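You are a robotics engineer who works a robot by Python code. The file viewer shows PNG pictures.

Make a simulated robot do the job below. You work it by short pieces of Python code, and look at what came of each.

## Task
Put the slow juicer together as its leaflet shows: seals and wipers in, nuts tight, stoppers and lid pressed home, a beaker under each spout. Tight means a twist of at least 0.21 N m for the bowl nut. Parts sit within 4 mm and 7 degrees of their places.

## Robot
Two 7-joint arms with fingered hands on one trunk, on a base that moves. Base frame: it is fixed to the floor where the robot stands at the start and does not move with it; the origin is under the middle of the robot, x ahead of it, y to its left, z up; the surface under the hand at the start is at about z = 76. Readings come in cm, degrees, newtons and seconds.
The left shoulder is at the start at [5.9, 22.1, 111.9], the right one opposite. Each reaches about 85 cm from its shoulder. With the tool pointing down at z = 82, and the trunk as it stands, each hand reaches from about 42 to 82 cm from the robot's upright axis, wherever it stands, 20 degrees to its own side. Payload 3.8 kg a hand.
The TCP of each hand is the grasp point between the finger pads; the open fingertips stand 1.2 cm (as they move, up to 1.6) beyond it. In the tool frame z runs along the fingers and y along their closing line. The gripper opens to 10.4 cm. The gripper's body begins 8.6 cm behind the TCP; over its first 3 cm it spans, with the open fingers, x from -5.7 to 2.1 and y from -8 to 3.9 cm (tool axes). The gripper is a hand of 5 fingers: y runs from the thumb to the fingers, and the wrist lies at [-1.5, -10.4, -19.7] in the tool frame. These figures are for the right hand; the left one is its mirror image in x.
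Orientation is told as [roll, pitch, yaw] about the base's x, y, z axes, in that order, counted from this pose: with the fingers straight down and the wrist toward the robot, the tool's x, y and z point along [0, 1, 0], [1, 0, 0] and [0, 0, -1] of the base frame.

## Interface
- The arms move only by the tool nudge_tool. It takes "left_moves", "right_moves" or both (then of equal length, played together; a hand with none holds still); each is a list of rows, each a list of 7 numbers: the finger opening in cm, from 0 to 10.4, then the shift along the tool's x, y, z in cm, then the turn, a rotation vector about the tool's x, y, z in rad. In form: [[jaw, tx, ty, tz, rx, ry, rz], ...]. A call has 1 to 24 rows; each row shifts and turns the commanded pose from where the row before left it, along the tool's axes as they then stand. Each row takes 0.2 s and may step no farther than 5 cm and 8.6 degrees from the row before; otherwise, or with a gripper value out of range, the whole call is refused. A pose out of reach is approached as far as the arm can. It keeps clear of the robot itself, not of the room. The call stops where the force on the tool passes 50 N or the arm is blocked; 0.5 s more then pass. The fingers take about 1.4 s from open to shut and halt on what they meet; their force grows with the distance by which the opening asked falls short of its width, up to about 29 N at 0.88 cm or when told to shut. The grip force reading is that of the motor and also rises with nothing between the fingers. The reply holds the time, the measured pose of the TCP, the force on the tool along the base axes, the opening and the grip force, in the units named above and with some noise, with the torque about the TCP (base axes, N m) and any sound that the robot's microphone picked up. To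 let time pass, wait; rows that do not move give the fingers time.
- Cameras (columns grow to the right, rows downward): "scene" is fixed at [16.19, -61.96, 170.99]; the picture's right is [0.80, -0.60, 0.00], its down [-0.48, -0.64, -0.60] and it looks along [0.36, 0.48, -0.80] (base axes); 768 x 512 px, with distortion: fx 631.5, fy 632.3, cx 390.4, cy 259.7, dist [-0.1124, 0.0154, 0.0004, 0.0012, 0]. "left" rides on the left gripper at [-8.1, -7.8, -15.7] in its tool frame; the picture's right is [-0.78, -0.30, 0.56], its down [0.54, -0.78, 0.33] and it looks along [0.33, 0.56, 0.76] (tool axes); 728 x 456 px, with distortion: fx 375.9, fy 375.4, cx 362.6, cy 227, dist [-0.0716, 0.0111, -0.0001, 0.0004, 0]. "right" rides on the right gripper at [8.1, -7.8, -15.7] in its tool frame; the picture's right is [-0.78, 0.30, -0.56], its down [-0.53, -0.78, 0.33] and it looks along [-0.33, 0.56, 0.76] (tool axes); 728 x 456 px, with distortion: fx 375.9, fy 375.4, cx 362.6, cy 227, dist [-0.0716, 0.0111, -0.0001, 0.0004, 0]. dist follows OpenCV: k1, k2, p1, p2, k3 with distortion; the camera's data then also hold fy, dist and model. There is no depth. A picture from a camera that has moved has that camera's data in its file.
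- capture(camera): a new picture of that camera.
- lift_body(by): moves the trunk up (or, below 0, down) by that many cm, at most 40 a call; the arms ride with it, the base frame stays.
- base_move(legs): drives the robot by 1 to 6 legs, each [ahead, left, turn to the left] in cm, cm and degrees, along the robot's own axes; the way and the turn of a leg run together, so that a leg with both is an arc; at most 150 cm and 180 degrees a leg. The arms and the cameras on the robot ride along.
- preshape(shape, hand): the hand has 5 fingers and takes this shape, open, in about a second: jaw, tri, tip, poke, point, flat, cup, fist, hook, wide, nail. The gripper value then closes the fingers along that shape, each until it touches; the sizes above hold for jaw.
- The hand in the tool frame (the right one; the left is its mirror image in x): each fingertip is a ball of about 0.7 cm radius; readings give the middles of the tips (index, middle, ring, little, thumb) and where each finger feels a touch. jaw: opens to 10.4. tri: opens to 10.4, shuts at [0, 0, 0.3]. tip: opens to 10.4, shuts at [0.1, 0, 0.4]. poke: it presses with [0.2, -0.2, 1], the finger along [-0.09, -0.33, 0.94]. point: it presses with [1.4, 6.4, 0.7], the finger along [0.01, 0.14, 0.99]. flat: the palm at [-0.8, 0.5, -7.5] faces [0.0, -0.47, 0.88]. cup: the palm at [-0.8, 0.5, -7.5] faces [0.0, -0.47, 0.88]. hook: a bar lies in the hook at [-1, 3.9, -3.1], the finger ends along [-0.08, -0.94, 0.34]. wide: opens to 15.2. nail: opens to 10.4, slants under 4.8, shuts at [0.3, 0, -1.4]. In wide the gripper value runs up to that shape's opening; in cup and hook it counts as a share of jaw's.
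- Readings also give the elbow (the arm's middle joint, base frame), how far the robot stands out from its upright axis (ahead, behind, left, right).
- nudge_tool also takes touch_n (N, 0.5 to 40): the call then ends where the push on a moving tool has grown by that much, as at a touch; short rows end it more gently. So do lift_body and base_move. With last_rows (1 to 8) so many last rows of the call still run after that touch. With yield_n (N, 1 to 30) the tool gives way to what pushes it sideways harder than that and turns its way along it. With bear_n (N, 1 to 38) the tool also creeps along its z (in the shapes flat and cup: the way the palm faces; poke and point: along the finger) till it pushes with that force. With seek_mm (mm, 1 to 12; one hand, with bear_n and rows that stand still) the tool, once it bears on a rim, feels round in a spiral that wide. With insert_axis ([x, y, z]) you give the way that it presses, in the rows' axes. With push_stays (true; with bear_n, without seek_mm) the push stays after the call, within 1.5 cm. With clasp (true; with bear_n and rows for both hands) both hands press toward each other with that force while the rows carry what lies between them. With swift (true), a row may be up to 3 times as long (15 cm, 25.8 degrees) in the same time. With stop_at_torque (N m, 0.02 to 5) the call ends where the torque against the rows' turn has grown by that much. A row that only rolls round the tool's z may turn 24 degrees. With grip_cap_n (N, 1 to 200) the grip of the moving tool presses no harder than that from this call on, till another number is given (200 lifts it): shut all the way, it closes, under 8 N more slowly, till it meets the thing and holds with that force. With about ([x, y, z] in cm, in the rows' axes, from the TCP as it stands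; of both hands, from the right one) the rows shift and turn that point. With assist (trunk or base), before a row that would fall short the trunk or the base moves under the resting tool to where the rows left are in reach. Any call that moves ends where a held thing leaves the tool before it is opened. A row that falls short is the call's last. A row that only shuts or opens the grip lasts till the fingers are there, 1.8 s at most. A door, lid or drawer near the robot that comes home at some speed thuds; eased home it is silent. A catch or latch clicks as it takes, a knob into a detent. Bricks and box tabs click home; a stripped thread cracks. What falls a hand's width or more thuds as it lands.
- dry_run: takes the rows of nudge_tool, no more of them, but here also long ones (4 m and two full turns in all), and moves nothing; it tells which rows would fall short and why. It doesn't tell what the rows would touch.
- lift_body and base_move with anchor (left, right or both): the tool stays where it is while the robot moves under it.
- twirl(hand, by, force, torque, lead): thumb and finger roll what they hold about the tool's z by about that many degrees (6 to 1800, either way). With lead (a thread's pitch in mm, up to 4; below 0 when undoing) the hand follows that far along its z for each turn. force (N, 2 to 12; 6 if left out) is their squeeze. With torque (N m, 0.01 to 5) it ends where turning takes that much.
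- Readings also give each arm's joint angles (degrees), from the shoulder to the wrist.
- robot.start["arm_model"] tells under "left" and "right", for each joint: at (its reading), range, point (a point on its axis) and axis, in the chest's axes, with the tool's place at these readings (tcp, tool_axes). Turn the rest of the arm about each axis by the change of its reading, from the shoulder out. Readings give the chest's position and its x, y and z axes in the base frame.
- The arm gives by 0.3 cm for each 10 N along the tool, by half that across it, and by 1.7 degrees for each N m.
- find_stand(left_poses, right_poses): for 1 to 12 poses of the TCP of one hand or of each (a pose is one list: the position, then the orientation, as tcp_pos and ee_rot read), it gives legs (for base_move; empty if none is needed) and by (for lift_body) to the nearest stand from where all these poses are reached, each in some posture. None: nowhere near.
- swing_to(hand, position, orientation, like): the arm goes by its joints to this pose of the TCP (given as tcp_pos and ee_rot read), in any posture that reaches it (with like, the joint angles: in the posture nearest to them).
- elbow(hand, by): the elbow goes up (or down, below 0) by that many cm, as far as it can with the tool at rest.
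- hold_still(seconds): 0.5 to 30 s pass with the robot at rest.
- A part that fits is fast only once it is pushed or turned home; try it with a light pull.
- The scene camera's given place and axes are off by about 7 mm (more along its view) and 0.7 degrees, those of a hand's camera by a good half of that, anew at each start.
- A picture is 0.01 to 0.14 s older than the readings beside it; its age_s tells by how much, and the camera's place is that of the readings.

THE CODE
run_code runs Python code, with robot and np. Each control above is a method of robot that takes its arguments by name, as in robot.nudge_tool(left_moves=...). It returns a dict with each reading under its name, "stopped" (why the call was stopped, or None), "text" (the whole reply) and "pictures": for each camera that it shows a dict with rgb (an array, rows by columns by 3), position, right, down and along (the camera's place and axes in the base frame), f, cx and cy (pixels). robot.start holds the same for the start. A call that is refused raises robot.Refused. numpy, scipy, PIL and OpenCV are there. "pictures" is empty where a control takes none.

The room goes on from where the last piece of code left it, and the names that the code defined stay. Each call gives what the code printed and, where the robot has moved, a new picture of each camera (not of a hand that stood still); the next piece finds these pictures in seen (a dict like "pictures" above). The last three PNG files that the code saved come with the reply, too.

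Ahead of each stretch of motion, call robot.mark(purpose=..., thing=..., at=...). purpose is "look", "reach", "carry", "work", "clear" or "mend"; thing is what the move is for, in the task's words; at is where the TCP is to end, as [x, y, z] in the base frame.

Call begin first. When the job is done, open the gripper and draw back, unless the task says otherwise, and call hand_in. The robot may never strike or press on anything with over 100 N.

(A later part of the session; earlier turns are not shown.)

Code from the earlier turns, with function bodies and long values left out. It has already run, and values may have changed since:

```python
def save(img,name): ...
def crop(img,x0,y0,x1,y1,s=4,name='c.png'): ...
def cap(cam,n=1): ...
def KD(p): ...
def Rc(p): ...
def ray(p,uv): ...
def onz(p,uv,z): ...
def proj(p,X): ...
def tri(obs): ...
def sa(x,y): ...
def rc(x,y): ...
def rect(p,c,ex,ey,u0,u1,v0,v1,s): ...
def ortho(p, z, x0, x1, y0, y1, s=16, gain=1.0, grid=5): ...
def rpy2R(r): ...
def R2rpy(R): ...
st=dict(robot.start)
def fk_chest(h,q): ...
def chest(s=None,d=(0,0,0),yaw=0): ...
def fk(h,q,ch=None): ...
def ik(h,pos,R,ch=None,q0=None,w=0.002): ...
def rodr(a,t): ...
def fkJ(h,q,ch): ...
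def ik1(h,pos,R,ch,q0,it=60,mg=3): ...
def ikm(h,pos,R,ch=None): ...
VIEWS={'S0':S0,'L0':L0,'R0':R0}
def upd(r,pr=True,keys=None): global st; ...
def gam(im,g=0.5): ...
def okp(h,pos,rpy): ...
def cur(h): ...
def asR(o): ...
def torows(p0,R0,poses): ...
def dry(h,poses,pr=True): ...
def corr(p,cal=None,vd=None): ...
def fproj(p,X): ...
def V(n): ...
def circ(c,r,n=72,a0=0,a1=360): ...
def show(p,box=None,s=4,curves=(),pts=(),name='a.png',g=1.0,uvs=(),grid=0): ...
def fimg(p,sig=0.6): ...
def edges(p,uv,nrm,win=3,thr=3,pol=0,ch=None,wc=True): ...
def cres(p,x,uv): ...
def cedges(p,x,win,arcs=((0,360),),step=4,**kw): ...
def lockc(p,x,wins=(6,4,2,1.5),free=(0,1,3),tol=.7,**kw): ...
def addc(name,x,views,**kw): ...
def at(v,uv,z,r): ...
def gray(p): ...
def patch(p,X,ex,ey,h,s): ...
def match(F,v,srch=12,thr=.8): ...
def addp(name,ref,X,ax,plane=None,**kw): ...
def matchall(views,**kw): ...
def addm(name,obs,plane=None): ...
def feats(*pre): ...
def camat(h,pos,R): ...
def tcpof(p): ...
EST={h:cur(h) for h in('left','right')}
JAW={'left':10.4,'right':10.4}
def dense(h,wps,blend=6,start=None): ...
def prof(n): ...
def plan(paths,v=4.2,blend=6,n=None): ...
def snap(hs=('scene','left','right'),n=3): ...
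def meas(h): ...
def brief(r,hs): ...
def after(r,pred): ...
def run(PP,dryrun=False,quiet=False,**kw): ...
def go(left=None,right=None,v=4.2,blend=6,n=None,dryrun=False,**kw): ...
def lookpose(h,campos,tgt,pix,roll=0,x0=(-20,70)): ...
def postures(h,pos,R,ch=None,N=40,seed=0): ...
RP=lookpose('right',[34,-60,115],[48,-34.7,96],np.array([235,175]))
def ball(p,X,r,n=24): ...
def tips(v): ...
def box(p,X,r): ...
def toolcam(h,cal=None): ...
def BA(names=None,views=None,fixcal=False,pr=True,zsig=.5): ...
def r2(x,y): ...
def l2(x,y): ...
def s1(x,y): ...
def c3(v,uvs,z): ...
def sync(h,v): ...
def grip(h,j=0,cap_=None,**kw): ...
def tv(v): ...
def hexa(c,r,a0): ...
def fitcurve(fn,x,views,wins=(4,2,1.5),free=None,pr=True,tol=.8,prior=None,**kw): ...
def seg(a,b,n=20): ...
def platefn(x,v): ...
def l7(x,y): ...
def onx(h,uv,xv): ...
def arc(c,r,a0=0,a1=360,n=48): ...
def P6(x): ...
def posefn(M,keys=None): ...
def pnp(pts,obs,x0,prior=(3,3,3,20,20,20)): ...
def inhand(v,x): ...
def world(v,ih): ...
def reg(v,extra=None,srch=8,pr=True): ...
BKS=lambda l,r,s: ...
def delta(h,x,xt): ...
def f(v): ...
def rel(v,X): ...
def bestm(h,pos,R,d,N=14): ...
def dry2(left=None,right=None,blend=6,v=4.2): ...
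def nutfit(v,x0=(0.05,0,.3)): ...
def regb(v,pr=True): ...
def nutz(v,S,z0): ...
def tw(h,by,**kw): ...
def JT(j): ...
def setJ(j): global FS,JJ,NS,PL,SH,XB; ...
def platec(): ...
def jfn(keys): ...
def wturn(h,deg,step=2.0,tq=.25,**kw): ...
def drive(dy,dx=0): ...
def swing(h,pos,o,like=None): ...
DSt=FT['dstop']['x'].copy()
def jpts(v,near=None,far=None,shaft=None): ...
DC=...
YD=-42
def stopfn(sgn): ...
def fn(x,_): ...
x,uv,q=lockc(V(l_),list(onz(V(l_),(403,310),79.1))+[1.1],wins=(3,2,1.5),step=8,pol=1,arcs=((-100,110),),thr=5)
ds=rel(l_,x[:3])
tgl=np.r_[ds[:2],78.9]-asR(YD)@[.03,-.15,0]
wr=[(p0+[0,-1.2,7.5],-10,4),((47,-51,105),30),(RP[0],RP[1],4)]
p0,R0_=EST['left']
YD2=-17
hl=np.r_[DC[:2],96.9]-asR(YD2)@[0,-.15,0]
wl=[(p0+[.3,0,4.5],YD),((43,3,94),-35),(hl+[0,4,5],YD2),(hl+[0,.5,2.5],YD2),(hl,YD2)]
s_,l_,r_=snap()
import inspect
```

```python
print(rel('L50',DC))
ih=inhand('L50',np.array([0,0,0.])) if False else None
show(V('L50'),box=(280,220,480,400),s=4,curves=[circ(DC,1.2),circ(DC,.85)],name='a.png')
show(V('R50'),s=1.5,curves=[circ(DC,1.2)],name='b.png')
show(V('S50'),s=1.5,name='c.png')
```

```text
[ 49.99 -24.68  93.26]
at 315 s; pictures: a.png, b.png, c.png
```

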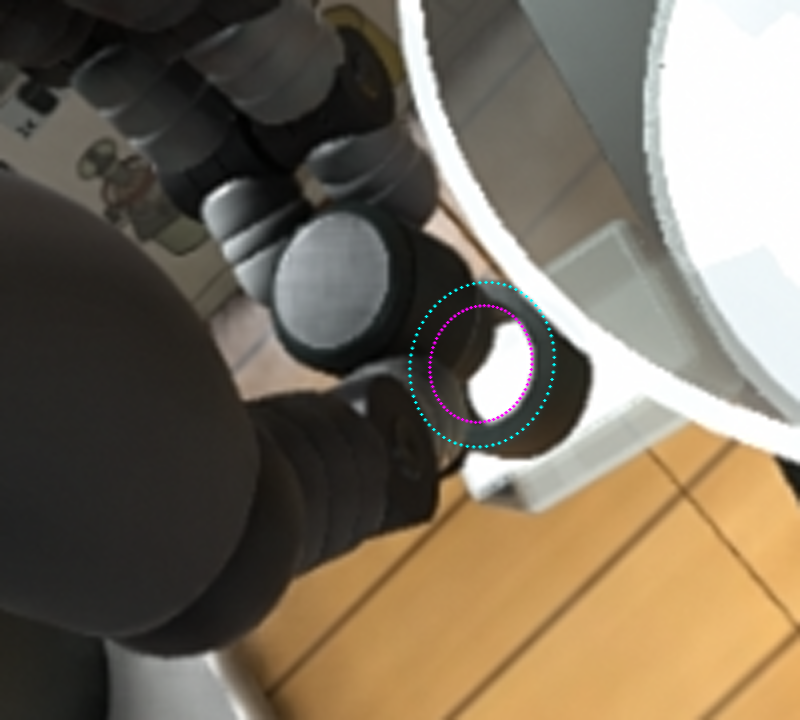

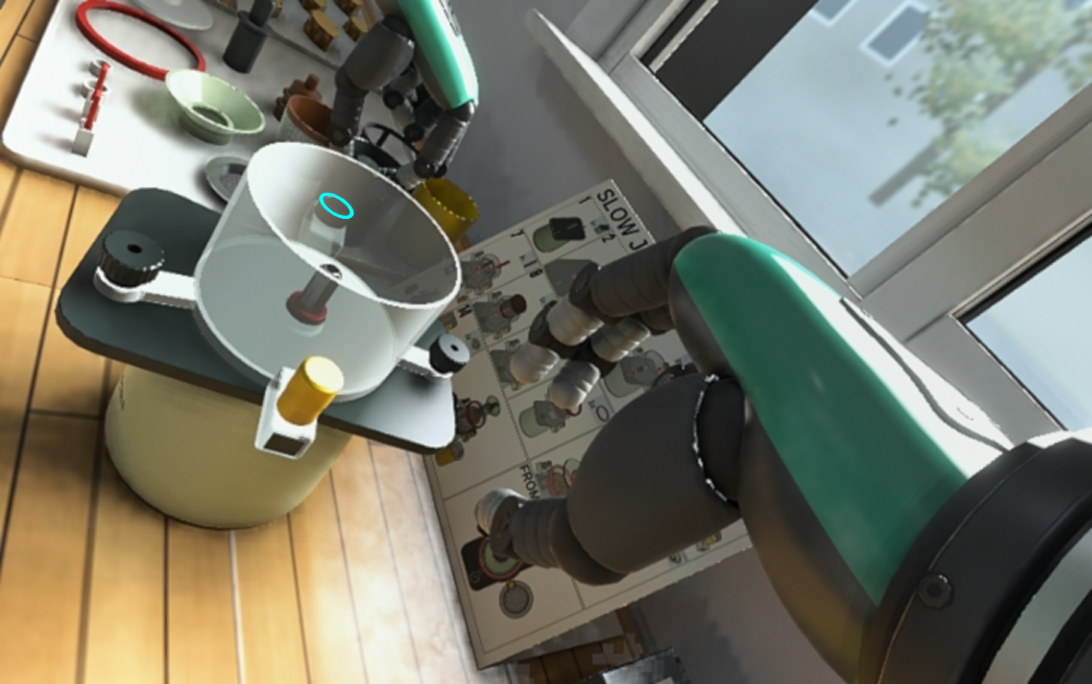

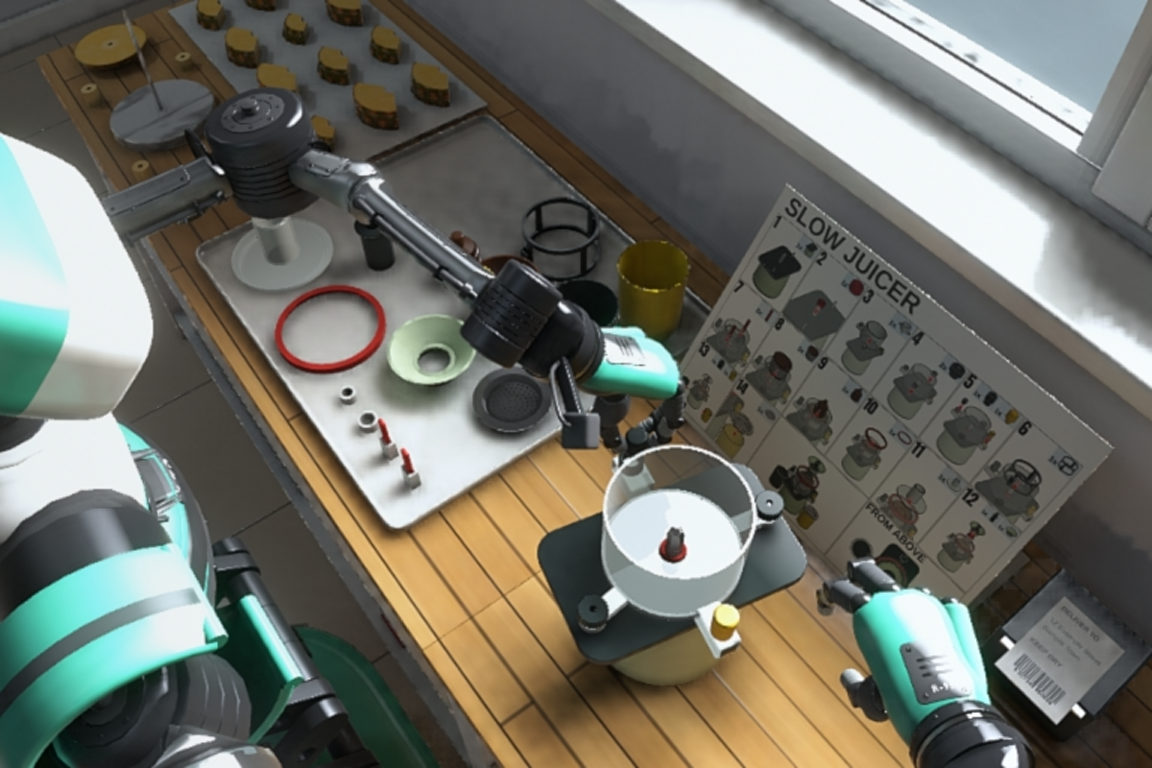

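```python
p=V('L50')
tp,tR=tcpof(VIEWS['L50'])
for dz in (0.3,0.4,0.5):
    print(dz,onz(p,(362.5,289.5),tp[2]+dz))
x=lockc(p,[*DC,0.85],wins=(3,2,1.5),free=(0,1),arcs=[(0,360)]) if False else None
top=onz(p,(362.5,289.5),tp[2]+.4)
show(p,box=(320,250,440,350),s=8,curves=[circ(top,0.9),circ(top+[0,0,-.15],1.05),circ(top+[0,0,-1.7],1.05),circ(top+[0,0,-2.85],.8),circ(DC,1.2),circ(DC,.85)],name='a.png',g=.6)
```

```text
0.3 [ 50.27 -25.12  97.11]
0.4 [ 50.21 -25.15  97.21]
0.5 [ 50.14 -25.19  97.31]
at 315 s; pictures: a.png
```

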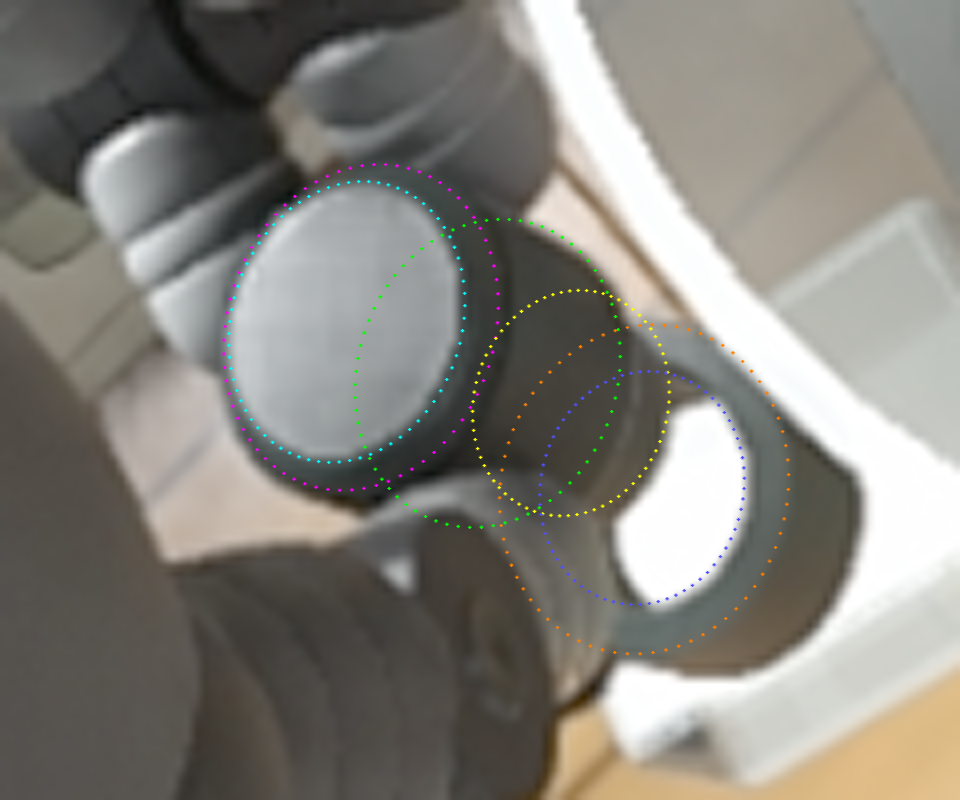

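```python
def stp(top): return [circ(top,0.9),circ(top+[0,0,-1.7],1.05),circ(top+[0,0,-2.85],.8)]
tA=onz(p,(362.5,289.5),tp[2]+.4); tB=onz(p,(362.5,289.5),tp[2]+.9)
for v,nm in(('S50','a.png'),('R50','b.png')):
    q=V(v); u=fproj(q,np.array([DC+[0,0,2]]))[0] if True else None
    print(u)
    show(q,box=(int(u[0]-35),int(u[1]-35),int(u[0]+35),int(u[1]+35)),s=12,curves=[circ(tA,0.9),circ(tB,.9),circ(tA+[0,0,-2.85],.8),circ(tB+[0,0,-2.85],.8),circ(DC,1.2)],name=nm,g=.6)
print(st['left'] if 'left' in st else st.keys())
```

```text
[420.96 297.89]
[232.74 122.96]
dict_keys(['stopped', 'text', 't', 'left_tcp_pos', 'left_ee_rot', 'left_wrist_force', 'left_ft_torque', 'left_opening', 'left_finger_force', 'left_shape', 'left_fingertips', 'left_joint angles', 'left_elbow', 'right_tcp_pos', 'right_ee_rot', 'right_wrist_force', 'right_ft_torque', 'right_opening', 'right_finger_force', 'right_shape', 'right_fingertips', 'right_joint angles', 'right_elbow', 'trunk travel left (down, up)', 'robot x, y, heading', 'stands out', 'chest position', 'chest axes', 'pictures', 'arm_model', 'stops so far', 'stopped in leg 1', "left joints allow a turn about the tool's z of", "right joints allow a turn about the tool's z of", 'left_mean force', 'left_touch', 'right_mean force', 'stopped in row 13 (left hand)', 'stopped in row 5 (left hand)', 'stopped in row 12 (left hand)', 'stopped in row 4 (left hand)', 'right_touch', 'stopped in row 9 (right hand)', 'fingers rolled', 'strokes', 'stopped in row 11 (right hand)', 'stopped in row 10 (right hand)', 'stopped in row 8 (right hand)', 'heard'])
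at 315 s; pictures: a.png, b.png
```

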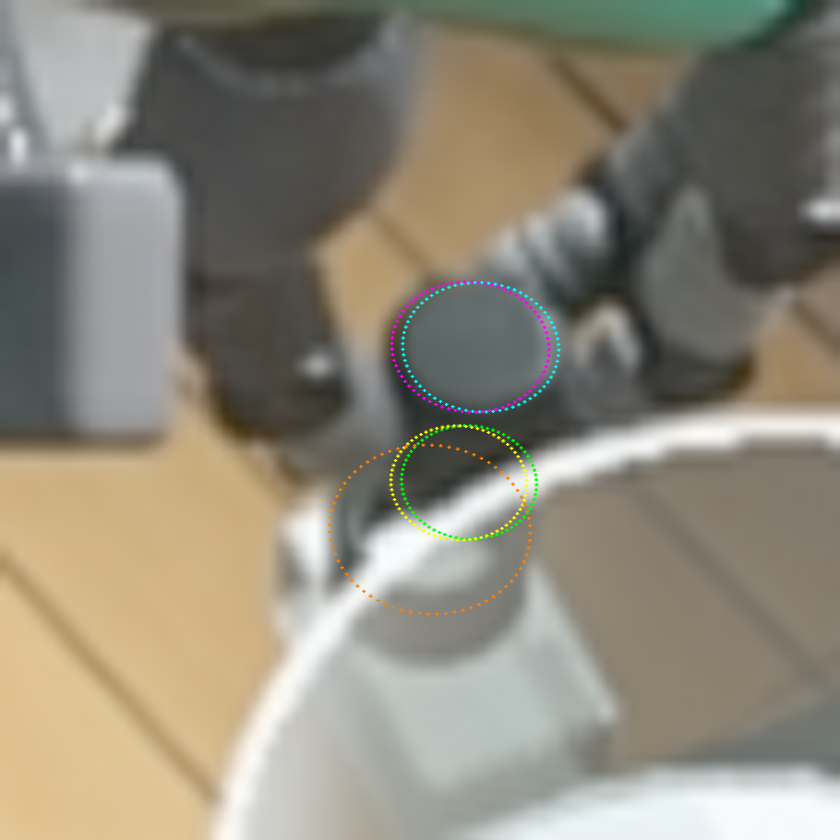

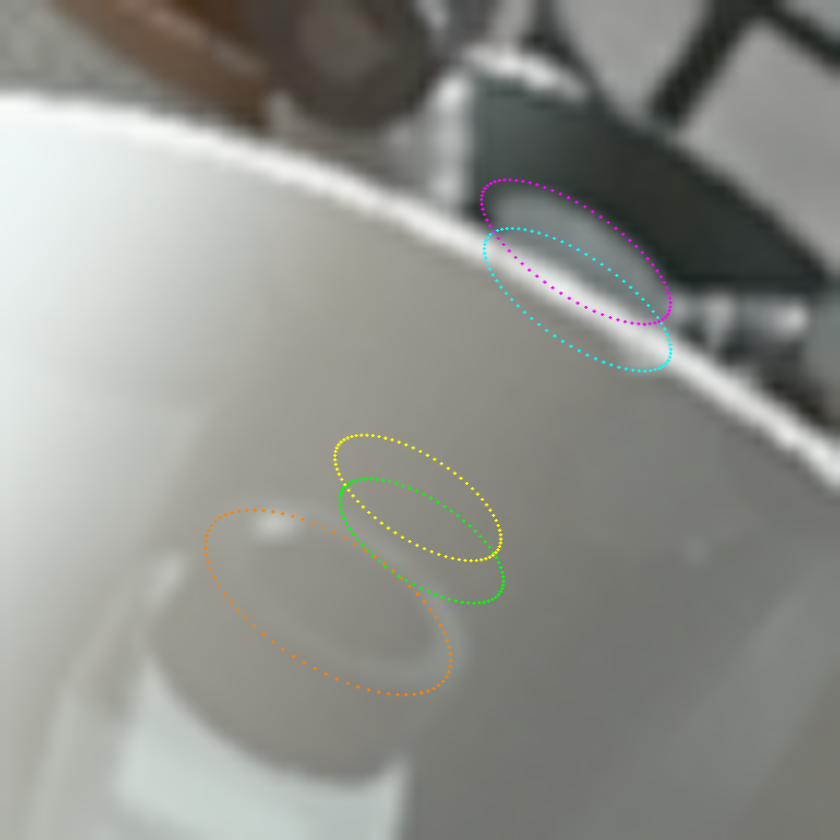

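```python
robot.mark(purpose='carry',thing='dark stopper',at=[50.0,-24.6,94.3])
p0,R0=EST['left']; p0=p0.copy(); R0=R0.copy()
go(left=[(p0+[-.04,.33,-1.0],R0)],n=4)
vs=snap(); print(vs)
reg(vs[1])
p=V(vs[1]); tp,tR=tcpof(VIEWS[vs[1]]); print(tp)
top=onz(p,(362.5,289.5),tp[2]+.72); print(top)
show(p,box=(320,250,440,350),s=8,curves=[circ(top,0.88),circ(top+[0,0,-1.7],1.05),circ(top+[0,0,-2.85],.8),circ(DC,1.2),circ(DC,.85)],name='a.png',g=.6)
for v,nm in((vs[0],'b.png'),(vs[2],'c.png')):
    q=V(v); u=fproj(q,np.array([DC+[0,0,2]]))[0]
    show(q,box=(int(u[0]-35),int(u[1]-35),int(u[0]+35),int(u[1]+35)),s=10,curves=[circ(top,0.88),circ(top+[0,0,-2.85],.8),circ(DC,1.2)],name=nm,g=.6)
```

```text
left tcp [50.17, -24.73, 95.93] [-0.1, 0.1, -17.0] F [-0.3, 0.1, 0.1] T [0.0, 0.01, 0.01] open 1.4 grip 15.1 q [103.6, 3.1, -87.0, 88.8, 58.8, -80.1, 70.9] est [ 50.05 -24.62  95.92] [  0.02   0.02 -16.99]
  > left_touch: [[-0.55, 1.01, 0.41], [0.56, 0.82, 0.42], -, -, [-0.09, -1.07, 0.28]]
  > left joints allow a turn about the tool's z of: [120.0, -60.0]
  > stops so far: 1
views ['S51', 'L51', 'R51']
['S51', 'L51', 'R51']
L51 n 32 med 0.1 [ 0.07 -0.01  0.05 -0.03  0.06  0.07]
[ 50.08 -24.68  95.89]
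[ 50.1  -24.86  96.61]
at 317 s; pictures: scene, left, a.png, b.png, c.png
```

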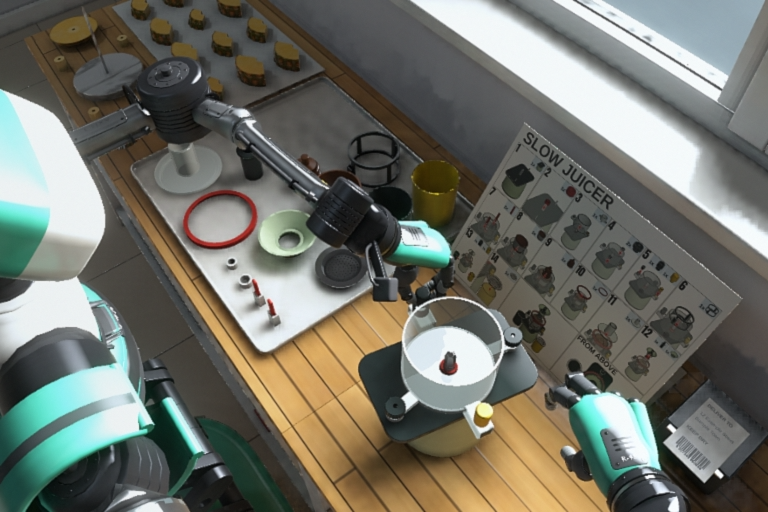

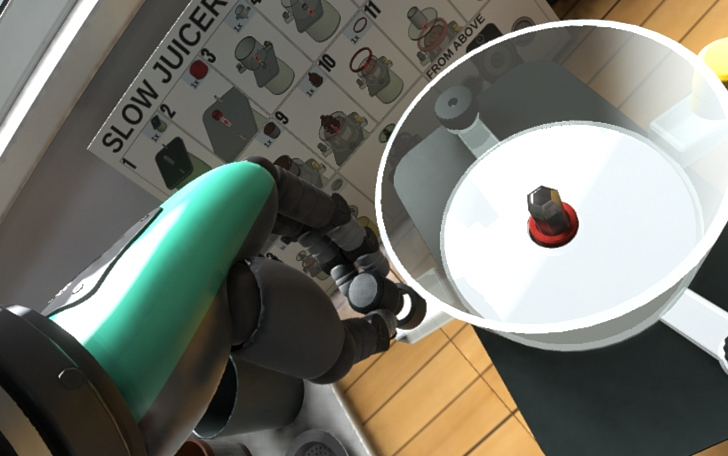

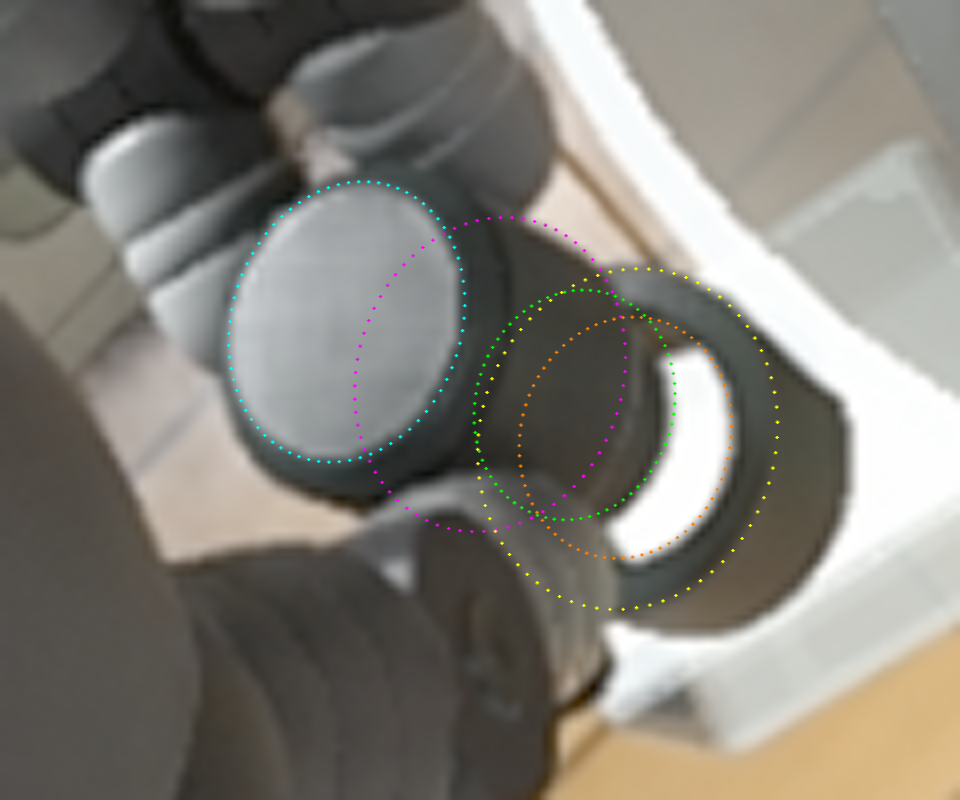

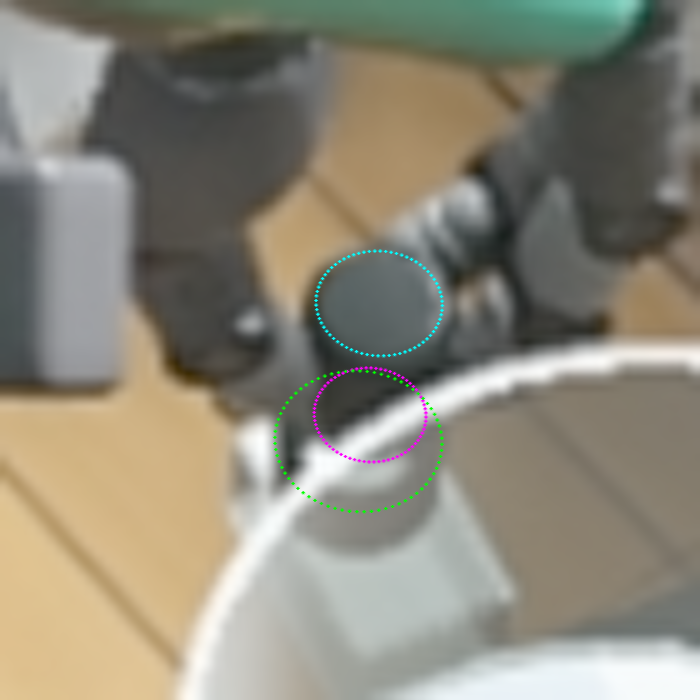

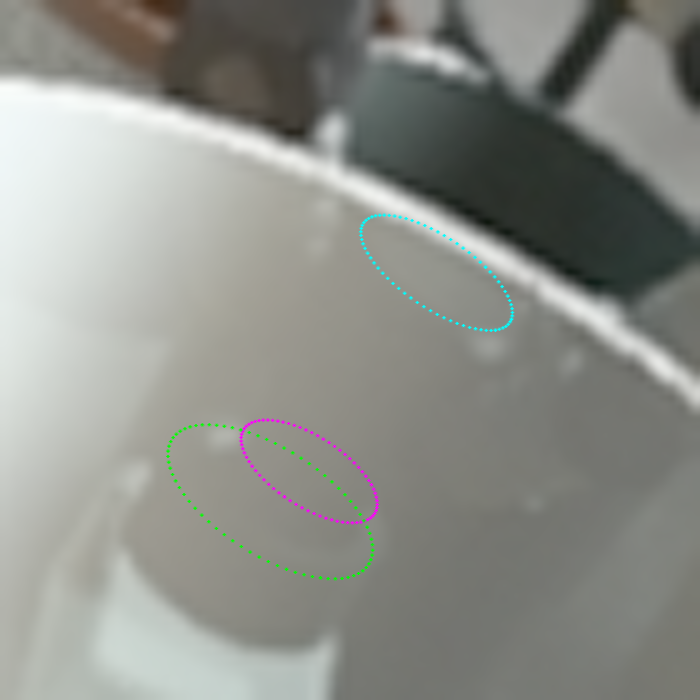

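```python
p0,R0=EST['left']; p0=p0.copy(); R0=R0.copy()
d=np.array([-.15,0,0])
r=go(left=[(p0+d+[0,0,-.3],R0),(p0+d+[0,0,-1.9],R0)],n=8,blend=.2,touch_n=4)
vs=snap(); print(vs)
show(V(vs[1]),box=(320,250,440,350),s=8,name='a.png',g=.6)
```

```text
left tcp [49.99, -24.12, 94.47] [0.0, -0.2, -16.7] F [2.0, 11.6, 9.6] T [0.04, -0.16, -0.05] open 0.98 grip 15.2 q [102.0, 3.7, -88.2, 89.9, 56.9, -79.5, 72.1] est [ 50.   -24.11  94.38] [  0.1   -0.2  -16.68]
  > left_touch: [[-0.92, 1.36, 0.44], -, -, -, [0.09, -0.59, 0.07]]
  > left joints allow a turn about the tool's z of: [120.0, -60.0]
  > heard: snap
  > stops so far: 1
views ['S52', 'L52', 'R52']
['S52', 'L52', 'R52']
at 319 s; pictures: scene, left, a.png
```

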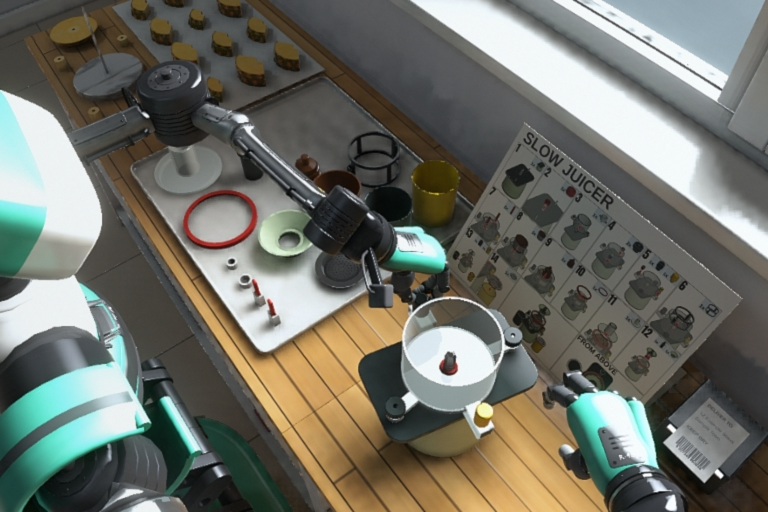

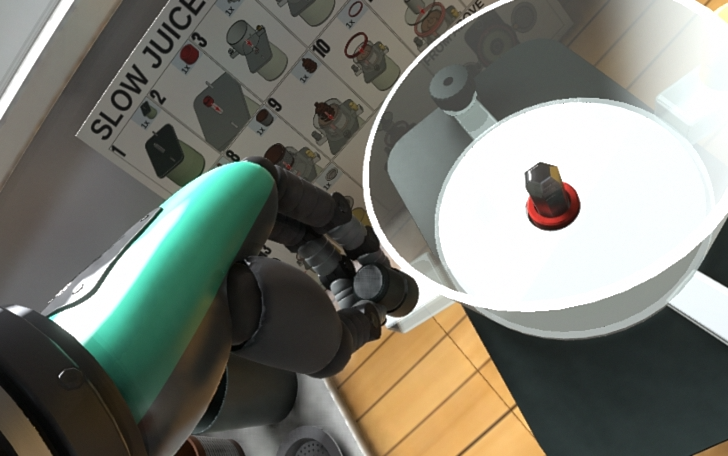

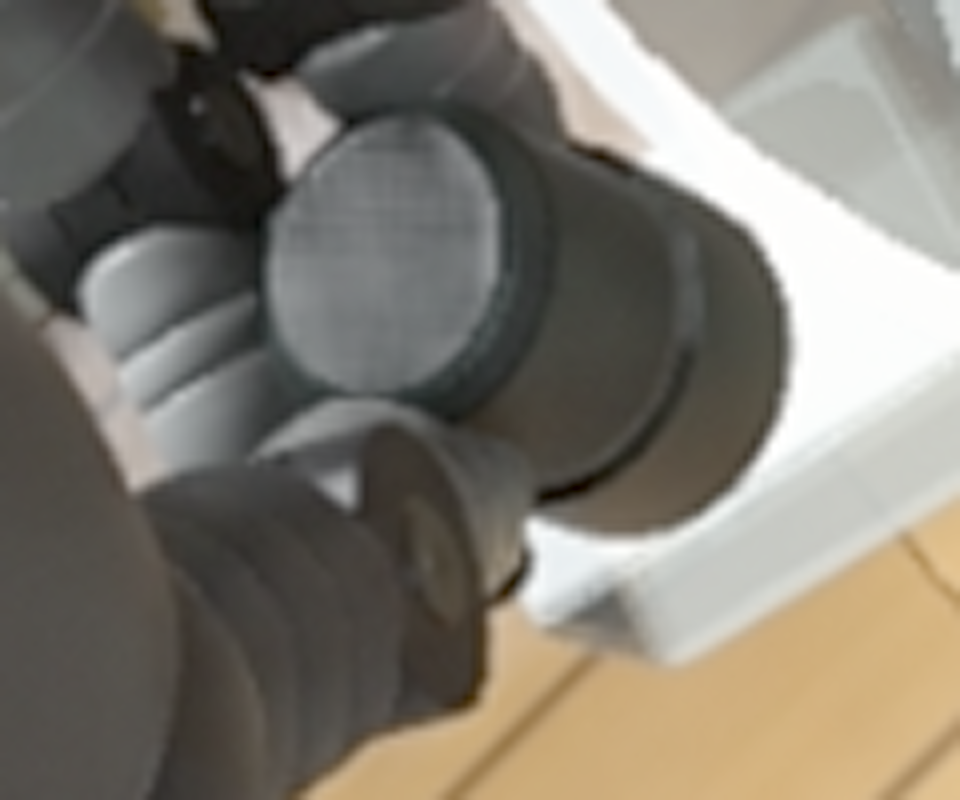

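```python
def zoom(v,X,half=45,s=6,curves=(),pts=(),name='a.png',g=.7):
    q=V(v); u=fproj(q,np.array([X],float))[0]
    show(q,box=(int(u[0]-half),int(u[1]-half),int(u[0]+half),int(u[1]+half)),s=s,curves=curves,pts=pts,name=name,g=g)
    return int(u[0]-half),int(u[1]-half)
Xc=np.array([70.5,15,79.5])
for v in VIEWS:
    try:
        q=V(v); u=fproj(q,np.array([Xc]))[0]
        dd=Xc-np.array(q['position']); 
        if v[0]!='S' and 0<u[0]<728 and 0<u[1]<456 and dd@np.array(q['along'])>0 and np.linalg.norm(dd)<55: print(v,u.round(),np.linalg.norm(dd).round(1),np.array(q['position']).round(1))
    except Exception as e: print(v,e); break
```

```text
L0 [441. 208.] 48.0 [ 45.6   8.1 119.9]
L1 [386. 244.] 50.0 [ 45.5  -0.5 119.9]
L2 [242. 107.] 47.5 [27.7 18.8 99.8]
L3 [197.  74.] 45.3 [27.7 18.9 93.7]
L7 [566.  93.] 32.2 [ 56.   28.6 104.8]
L8 [550.  30.] 27.9 [55.9 28.8 98.9]
L9 [560.  44.] 29.1 [ 55.9  29.1 100.3]
L10 [550.  26.] 28.4 [55.7 29.2 99.1]
L11 [554.  53.] 30.0 [ 55.7  29.  101.5]
L19 [531. 120.] 52.4 [ 40.5  23.2 121.7]
L26 [531. 120.] 52.3 [ 40.6  23.1 121.7]
R31 [327. 228.] 51.4 [ 45.   -1.8 120.9]
R43 [168. 148.] 46.5 [ 45.9  13.8 118.9]
L45 [129. 272.] 50.9 [24.5  4.9 98.7]
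L47 [130. 271.] 50.9 [24.5  4.9 98.7]
L48 [ 95. 262.] 49.7 [24.3  5.  94.8]
L49 [ 96. 262.] 49.7 [24.3  5.  94.8]
at 319 s; pictures: none, as the robot has not moved
```

```python
def mont(items,name,cols=2):
    from PIL import Image
    ims=[Image.open(i) for i in items]
    w=max(i.width for i in ims); h=max(i.height for i in ims)
    rows=(len(ims)+cols-1)//cols
    M=Image.new('RGB',(w*cols,h*rows))
    for k,i in enumerate(ims): M.paste(i,((k%cols)*w,(k//cols)*h))
    M.save(name)
print(zoom('L7',Xc,half=100,s=5,name='a.png',g=.6))
print(zoom('R43',Xc,half=70,s=7,name='b.png',g=.6))
print(zoom('L0',Xc,half=70,s=7,name='c.png',g=.6))
```

```text
(465, -7)
(97, 78)
(370, 138)
at 319 s; pictures: a.png, b.png, c.png
```

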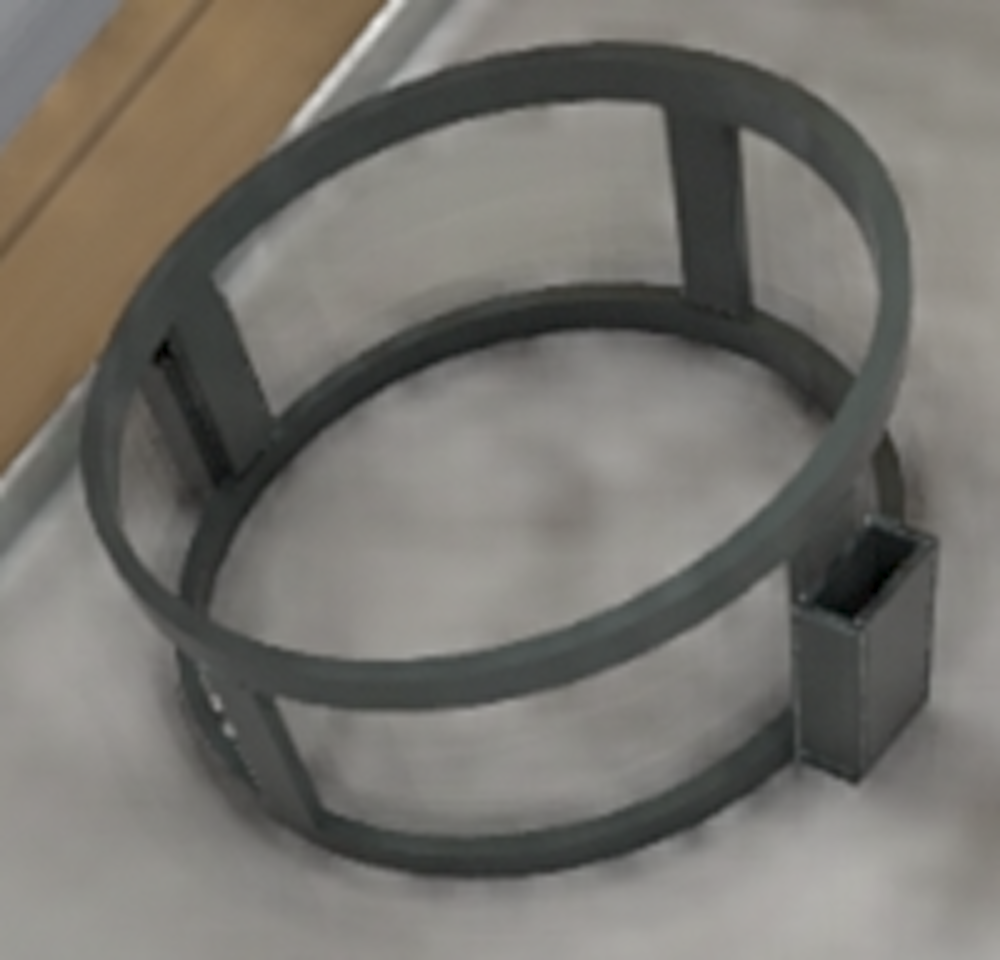

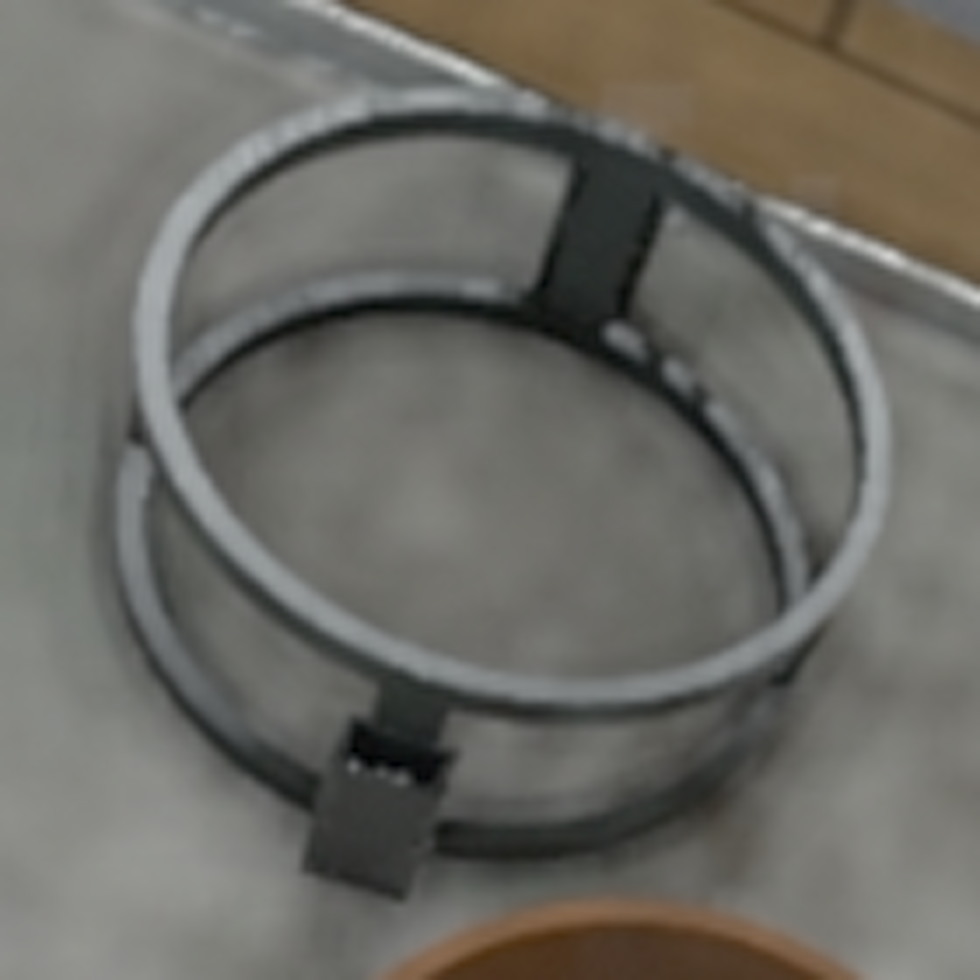

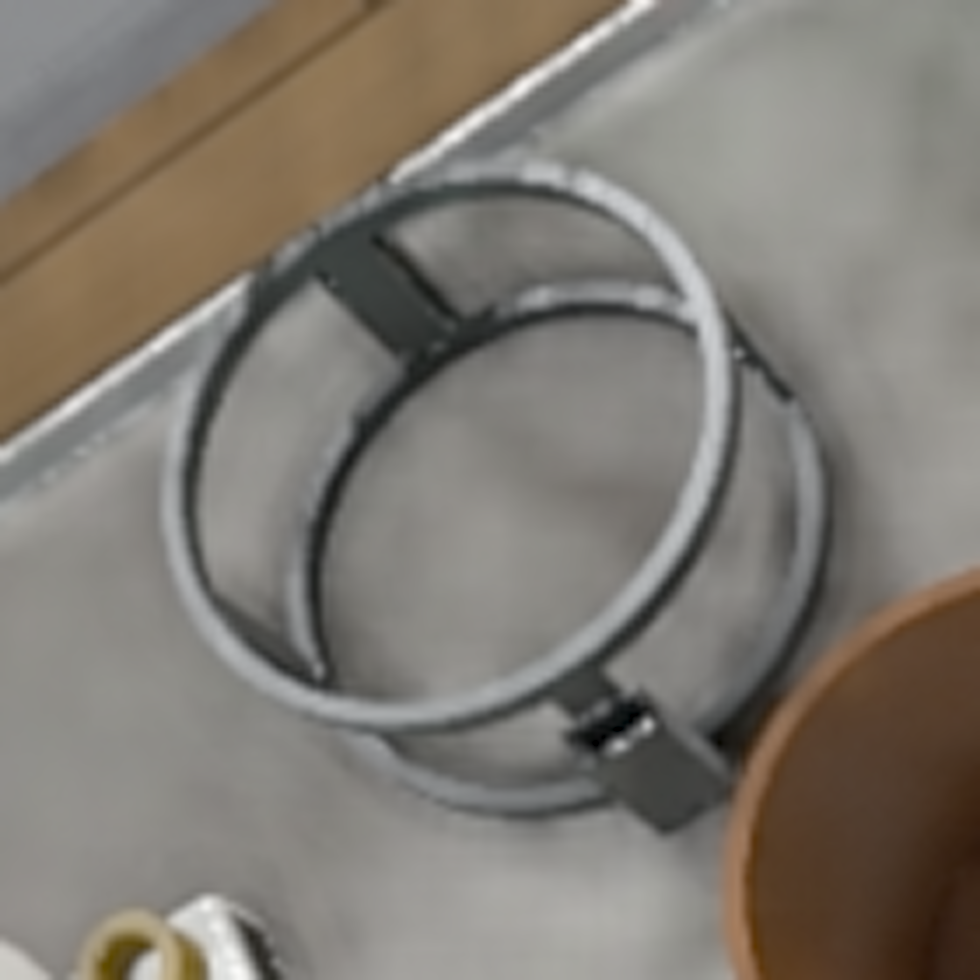

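```python
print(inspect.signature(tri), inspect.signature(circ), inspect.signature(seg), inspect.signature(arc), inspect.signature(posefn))
def uz(o,s,Z): return (o[0]+Z[0]/s-.5,o[1]+Z[1]/s-.5)
obs={'L7':((465,0),5,dict(ol=(861,625),orr=(937,538),il=(797,603),ir=(872,519),bl=(858,780),br=(928,700))),
'R43':((97,78),7,dict(il=(352,716),ir=(457,748),ol=(338,766),orr=(443,797),bl=(304,868),br=(405,900))),
'L0':((370,138),7,dict(il=(565,738),ir=(640,683),ol=(594,772),orr=(668,717),bl=(667,835),br=(735,782)))}
from scipy.optimize import least_squares
def tri2(L):
    f=lambda X: np.concatenate([fproj(V(v),np.array([X]))[0]-np.array(u) for v,u in L])
    r=least_squares(f,np.array([55,0,85.]) if False else onz(V(L[0][0]),L[0][1],82))
    return r.x,np.abs(r.fun).max()
for k in ['ol','orr','il','ir','bl','br']:
    print(k,*tri2([(v,uz(o,s,d[k])) for v,(o,s,d) in obs.items()]))
```

```text
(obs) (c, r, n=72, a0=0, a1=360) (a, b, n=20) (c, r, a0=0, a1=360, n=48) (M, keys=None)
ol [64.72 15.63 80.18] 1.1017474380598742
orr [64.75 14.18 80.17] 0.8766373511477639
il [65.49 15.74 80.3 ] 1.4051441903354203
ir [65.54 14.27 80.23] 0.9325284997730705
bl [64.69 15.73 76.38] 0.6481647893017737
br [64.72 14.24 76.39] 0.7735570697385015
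at 319 s; pictures: none, as the robot has not moved
```

```python
def rect_(c,a,b,yaw=0,n=8):
    ca,sa=np.cos(np.radians(yaw)),np.sin(np.radians(yaw))
    P=[np.array(c)+np.array([ca*x-sa*y,sa*x+ca*y,0]) for x,y in((a,b),(-a,b),(-a,-b),(a,-b),(a,b))]
    return np.vstack([seg(P[i],P[i+1],n) for i in range(4)])
def cagem(x,y,z,yaw,ro=5.1,ri=4.75,h=6.0,rs=5.5,hb=3.75):
    c=np.array([x,y,z]); e=np.array([np.cos(np.radians(yaw)),np.sin(np.radians(yaw)),0])
    return [circ(c+[0,0,h],ro),circ(c+[0,0,h],ri),circ(c,ro),circ(c,ri),rect_(c-rs*e+[0,0,hb],.41,.75,yaw),rect_(c+rs*e+[0,0,hb],.41,.75,yaw)]
# top ring outer/inner from picked points
pk={'L7':((465,0),5,[(620,41),(790,95),(880,180),(912,280),(80,450),(110,345),(200,220),(350,105),(100,525)],[(878,280),(840,385),(760,490),(600,595),(400,657),(270,650),(160,595),(118,490)]),
'R43':((97,78),7,[(135,320),(170,210),(260,130),(430,88),(600,120),(760,215),(860,330),(891,450)],[(168,330),(220,470),(380,615),(560,678),(720,660),(820,590),(862,470)]),
'L0':((370,138),7,[(163,490),(200,345),(290,250),(400,182),(510,157),(630,190),(720,290),(738,375)],[(703,370),(670,510),(560,640),(400,702),(290,680),(215,610),(187,500)])}
def res(x):
    out=[]
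    for v,(o,s,A,B) in pk.items():
        q=V(v)
        for L,r in((A,x[3]),(B,x[4])):
            for Z in L:
                P=onz(q,uz(o,s,Z),x[2]); out.append(np.hypot(P[0]-x[0],P[1]-x[1])-r)
    return np.array(out)
r=least_squares(res,[70.5,15,82.5,5.1,4.75]); print(r.x,np.abs(r.fun).max())
x=r.x
C=cagem(x[0],x[1],76.45,0,x[3],x[4],x[2]-76.45,x[0]-65.12)
zoom('L7',Xc,half=100,s=5,name='a.png',g=.6,curves=C);zoom('R43',Xc,half=70,s=7,name='b.png',g=.6,curves=C)
```

```text
[70.9  15.02 81.99  5.26  4.87] 0.26924743970682297
at 319 s; pictures: a.png, b.png
```

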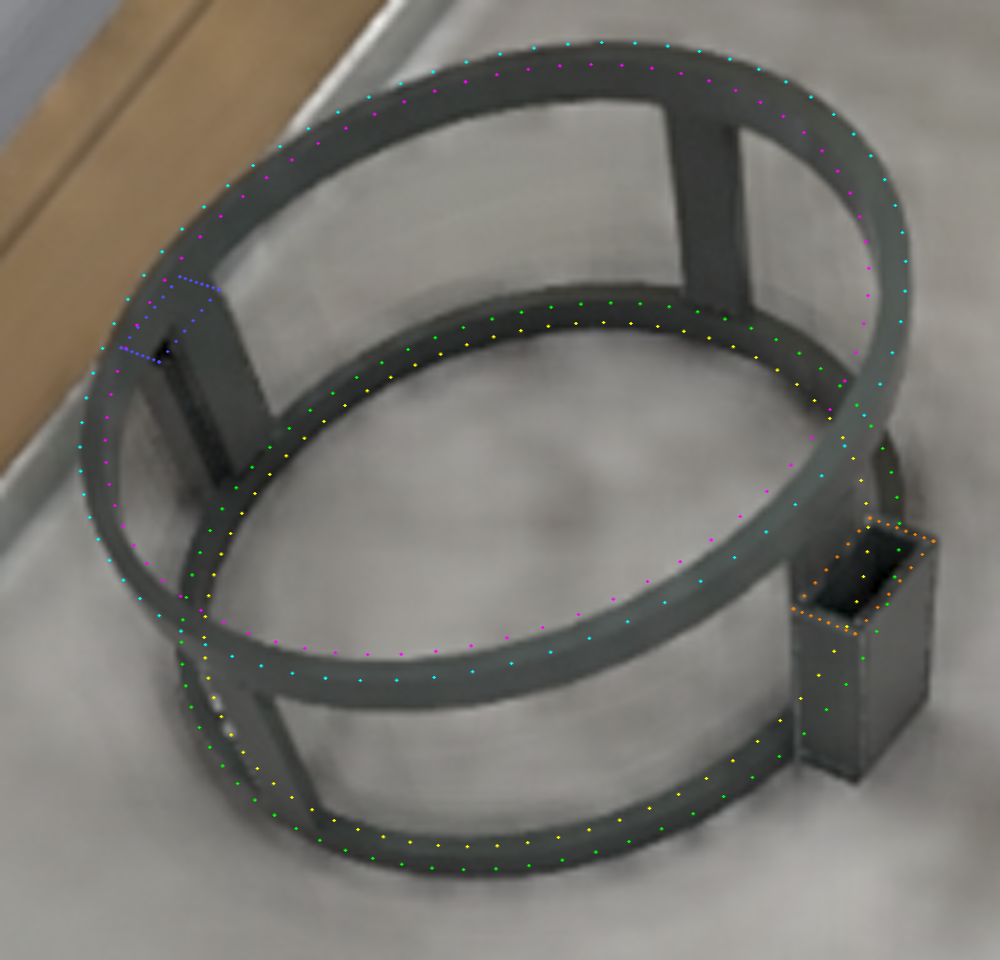

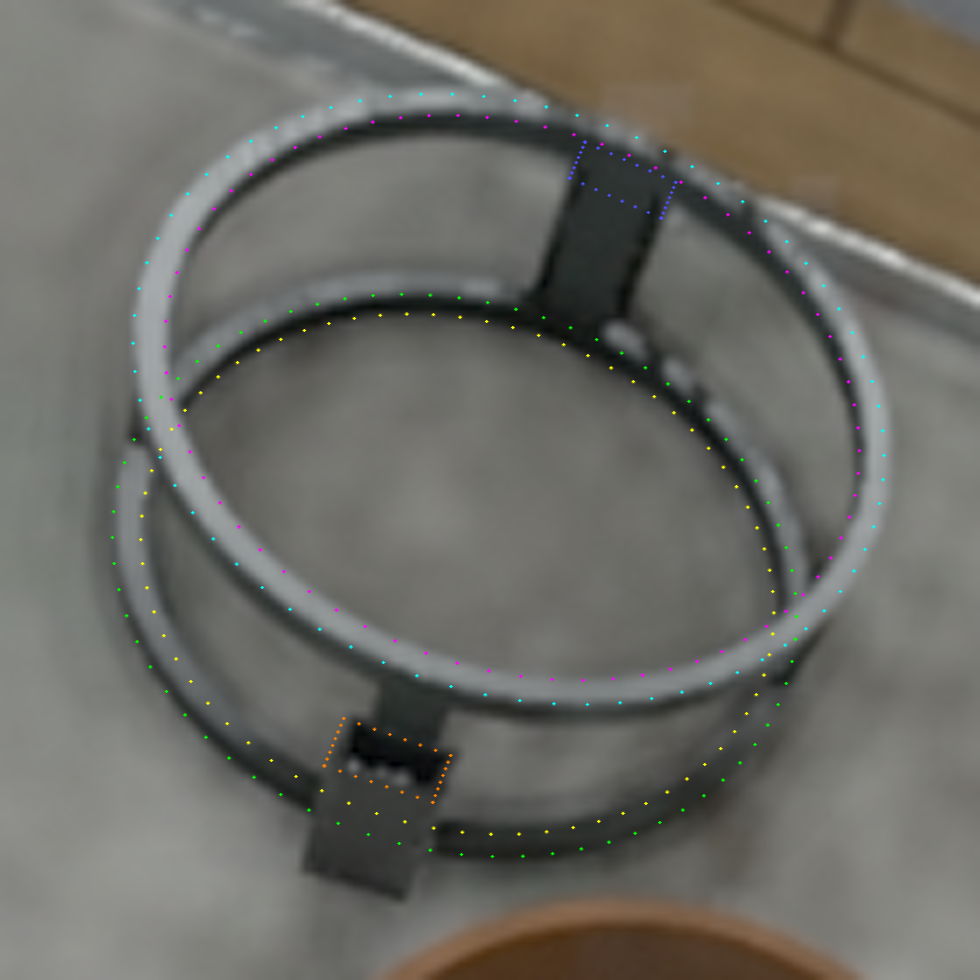

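```python
print(VIEWS['L50'].keys())
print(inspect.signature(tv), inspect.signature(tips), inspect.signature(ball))
from PIL import Image
names=[v for v in VIEWS if v[0]=='L']
print(names)
ims=[Image.fromarray(np.asarray(VIEWS[v]['rgb']).astype(np.uint8)).resize((243,152)) for v in names]
from PIL import ImageDraw
M=Image.new('RGB',(243*7,152*((len(ims)+6)//7)))
for k,i in enumerate(ims):
    ImageDraw.Draw(i).text((2,2),names[k],fill=(255,0,0)); M.paste(i,((k%7)*243,(k//7)*152))
M.save('a.png')
```

```text
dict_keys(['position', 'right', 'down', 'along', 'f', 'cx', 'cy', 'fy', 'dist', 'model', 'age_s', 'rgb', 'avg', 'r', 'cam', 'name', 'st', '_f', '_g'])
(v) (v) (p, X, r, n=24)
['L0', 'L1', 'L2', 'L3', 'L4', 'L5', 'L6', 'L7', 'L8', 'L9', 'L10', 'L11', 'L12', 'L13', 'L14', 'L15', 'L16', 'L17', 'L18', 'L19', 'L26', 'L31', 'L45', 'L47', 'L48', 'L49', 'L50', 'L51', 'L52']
at 319 s; pictures: a.png
```

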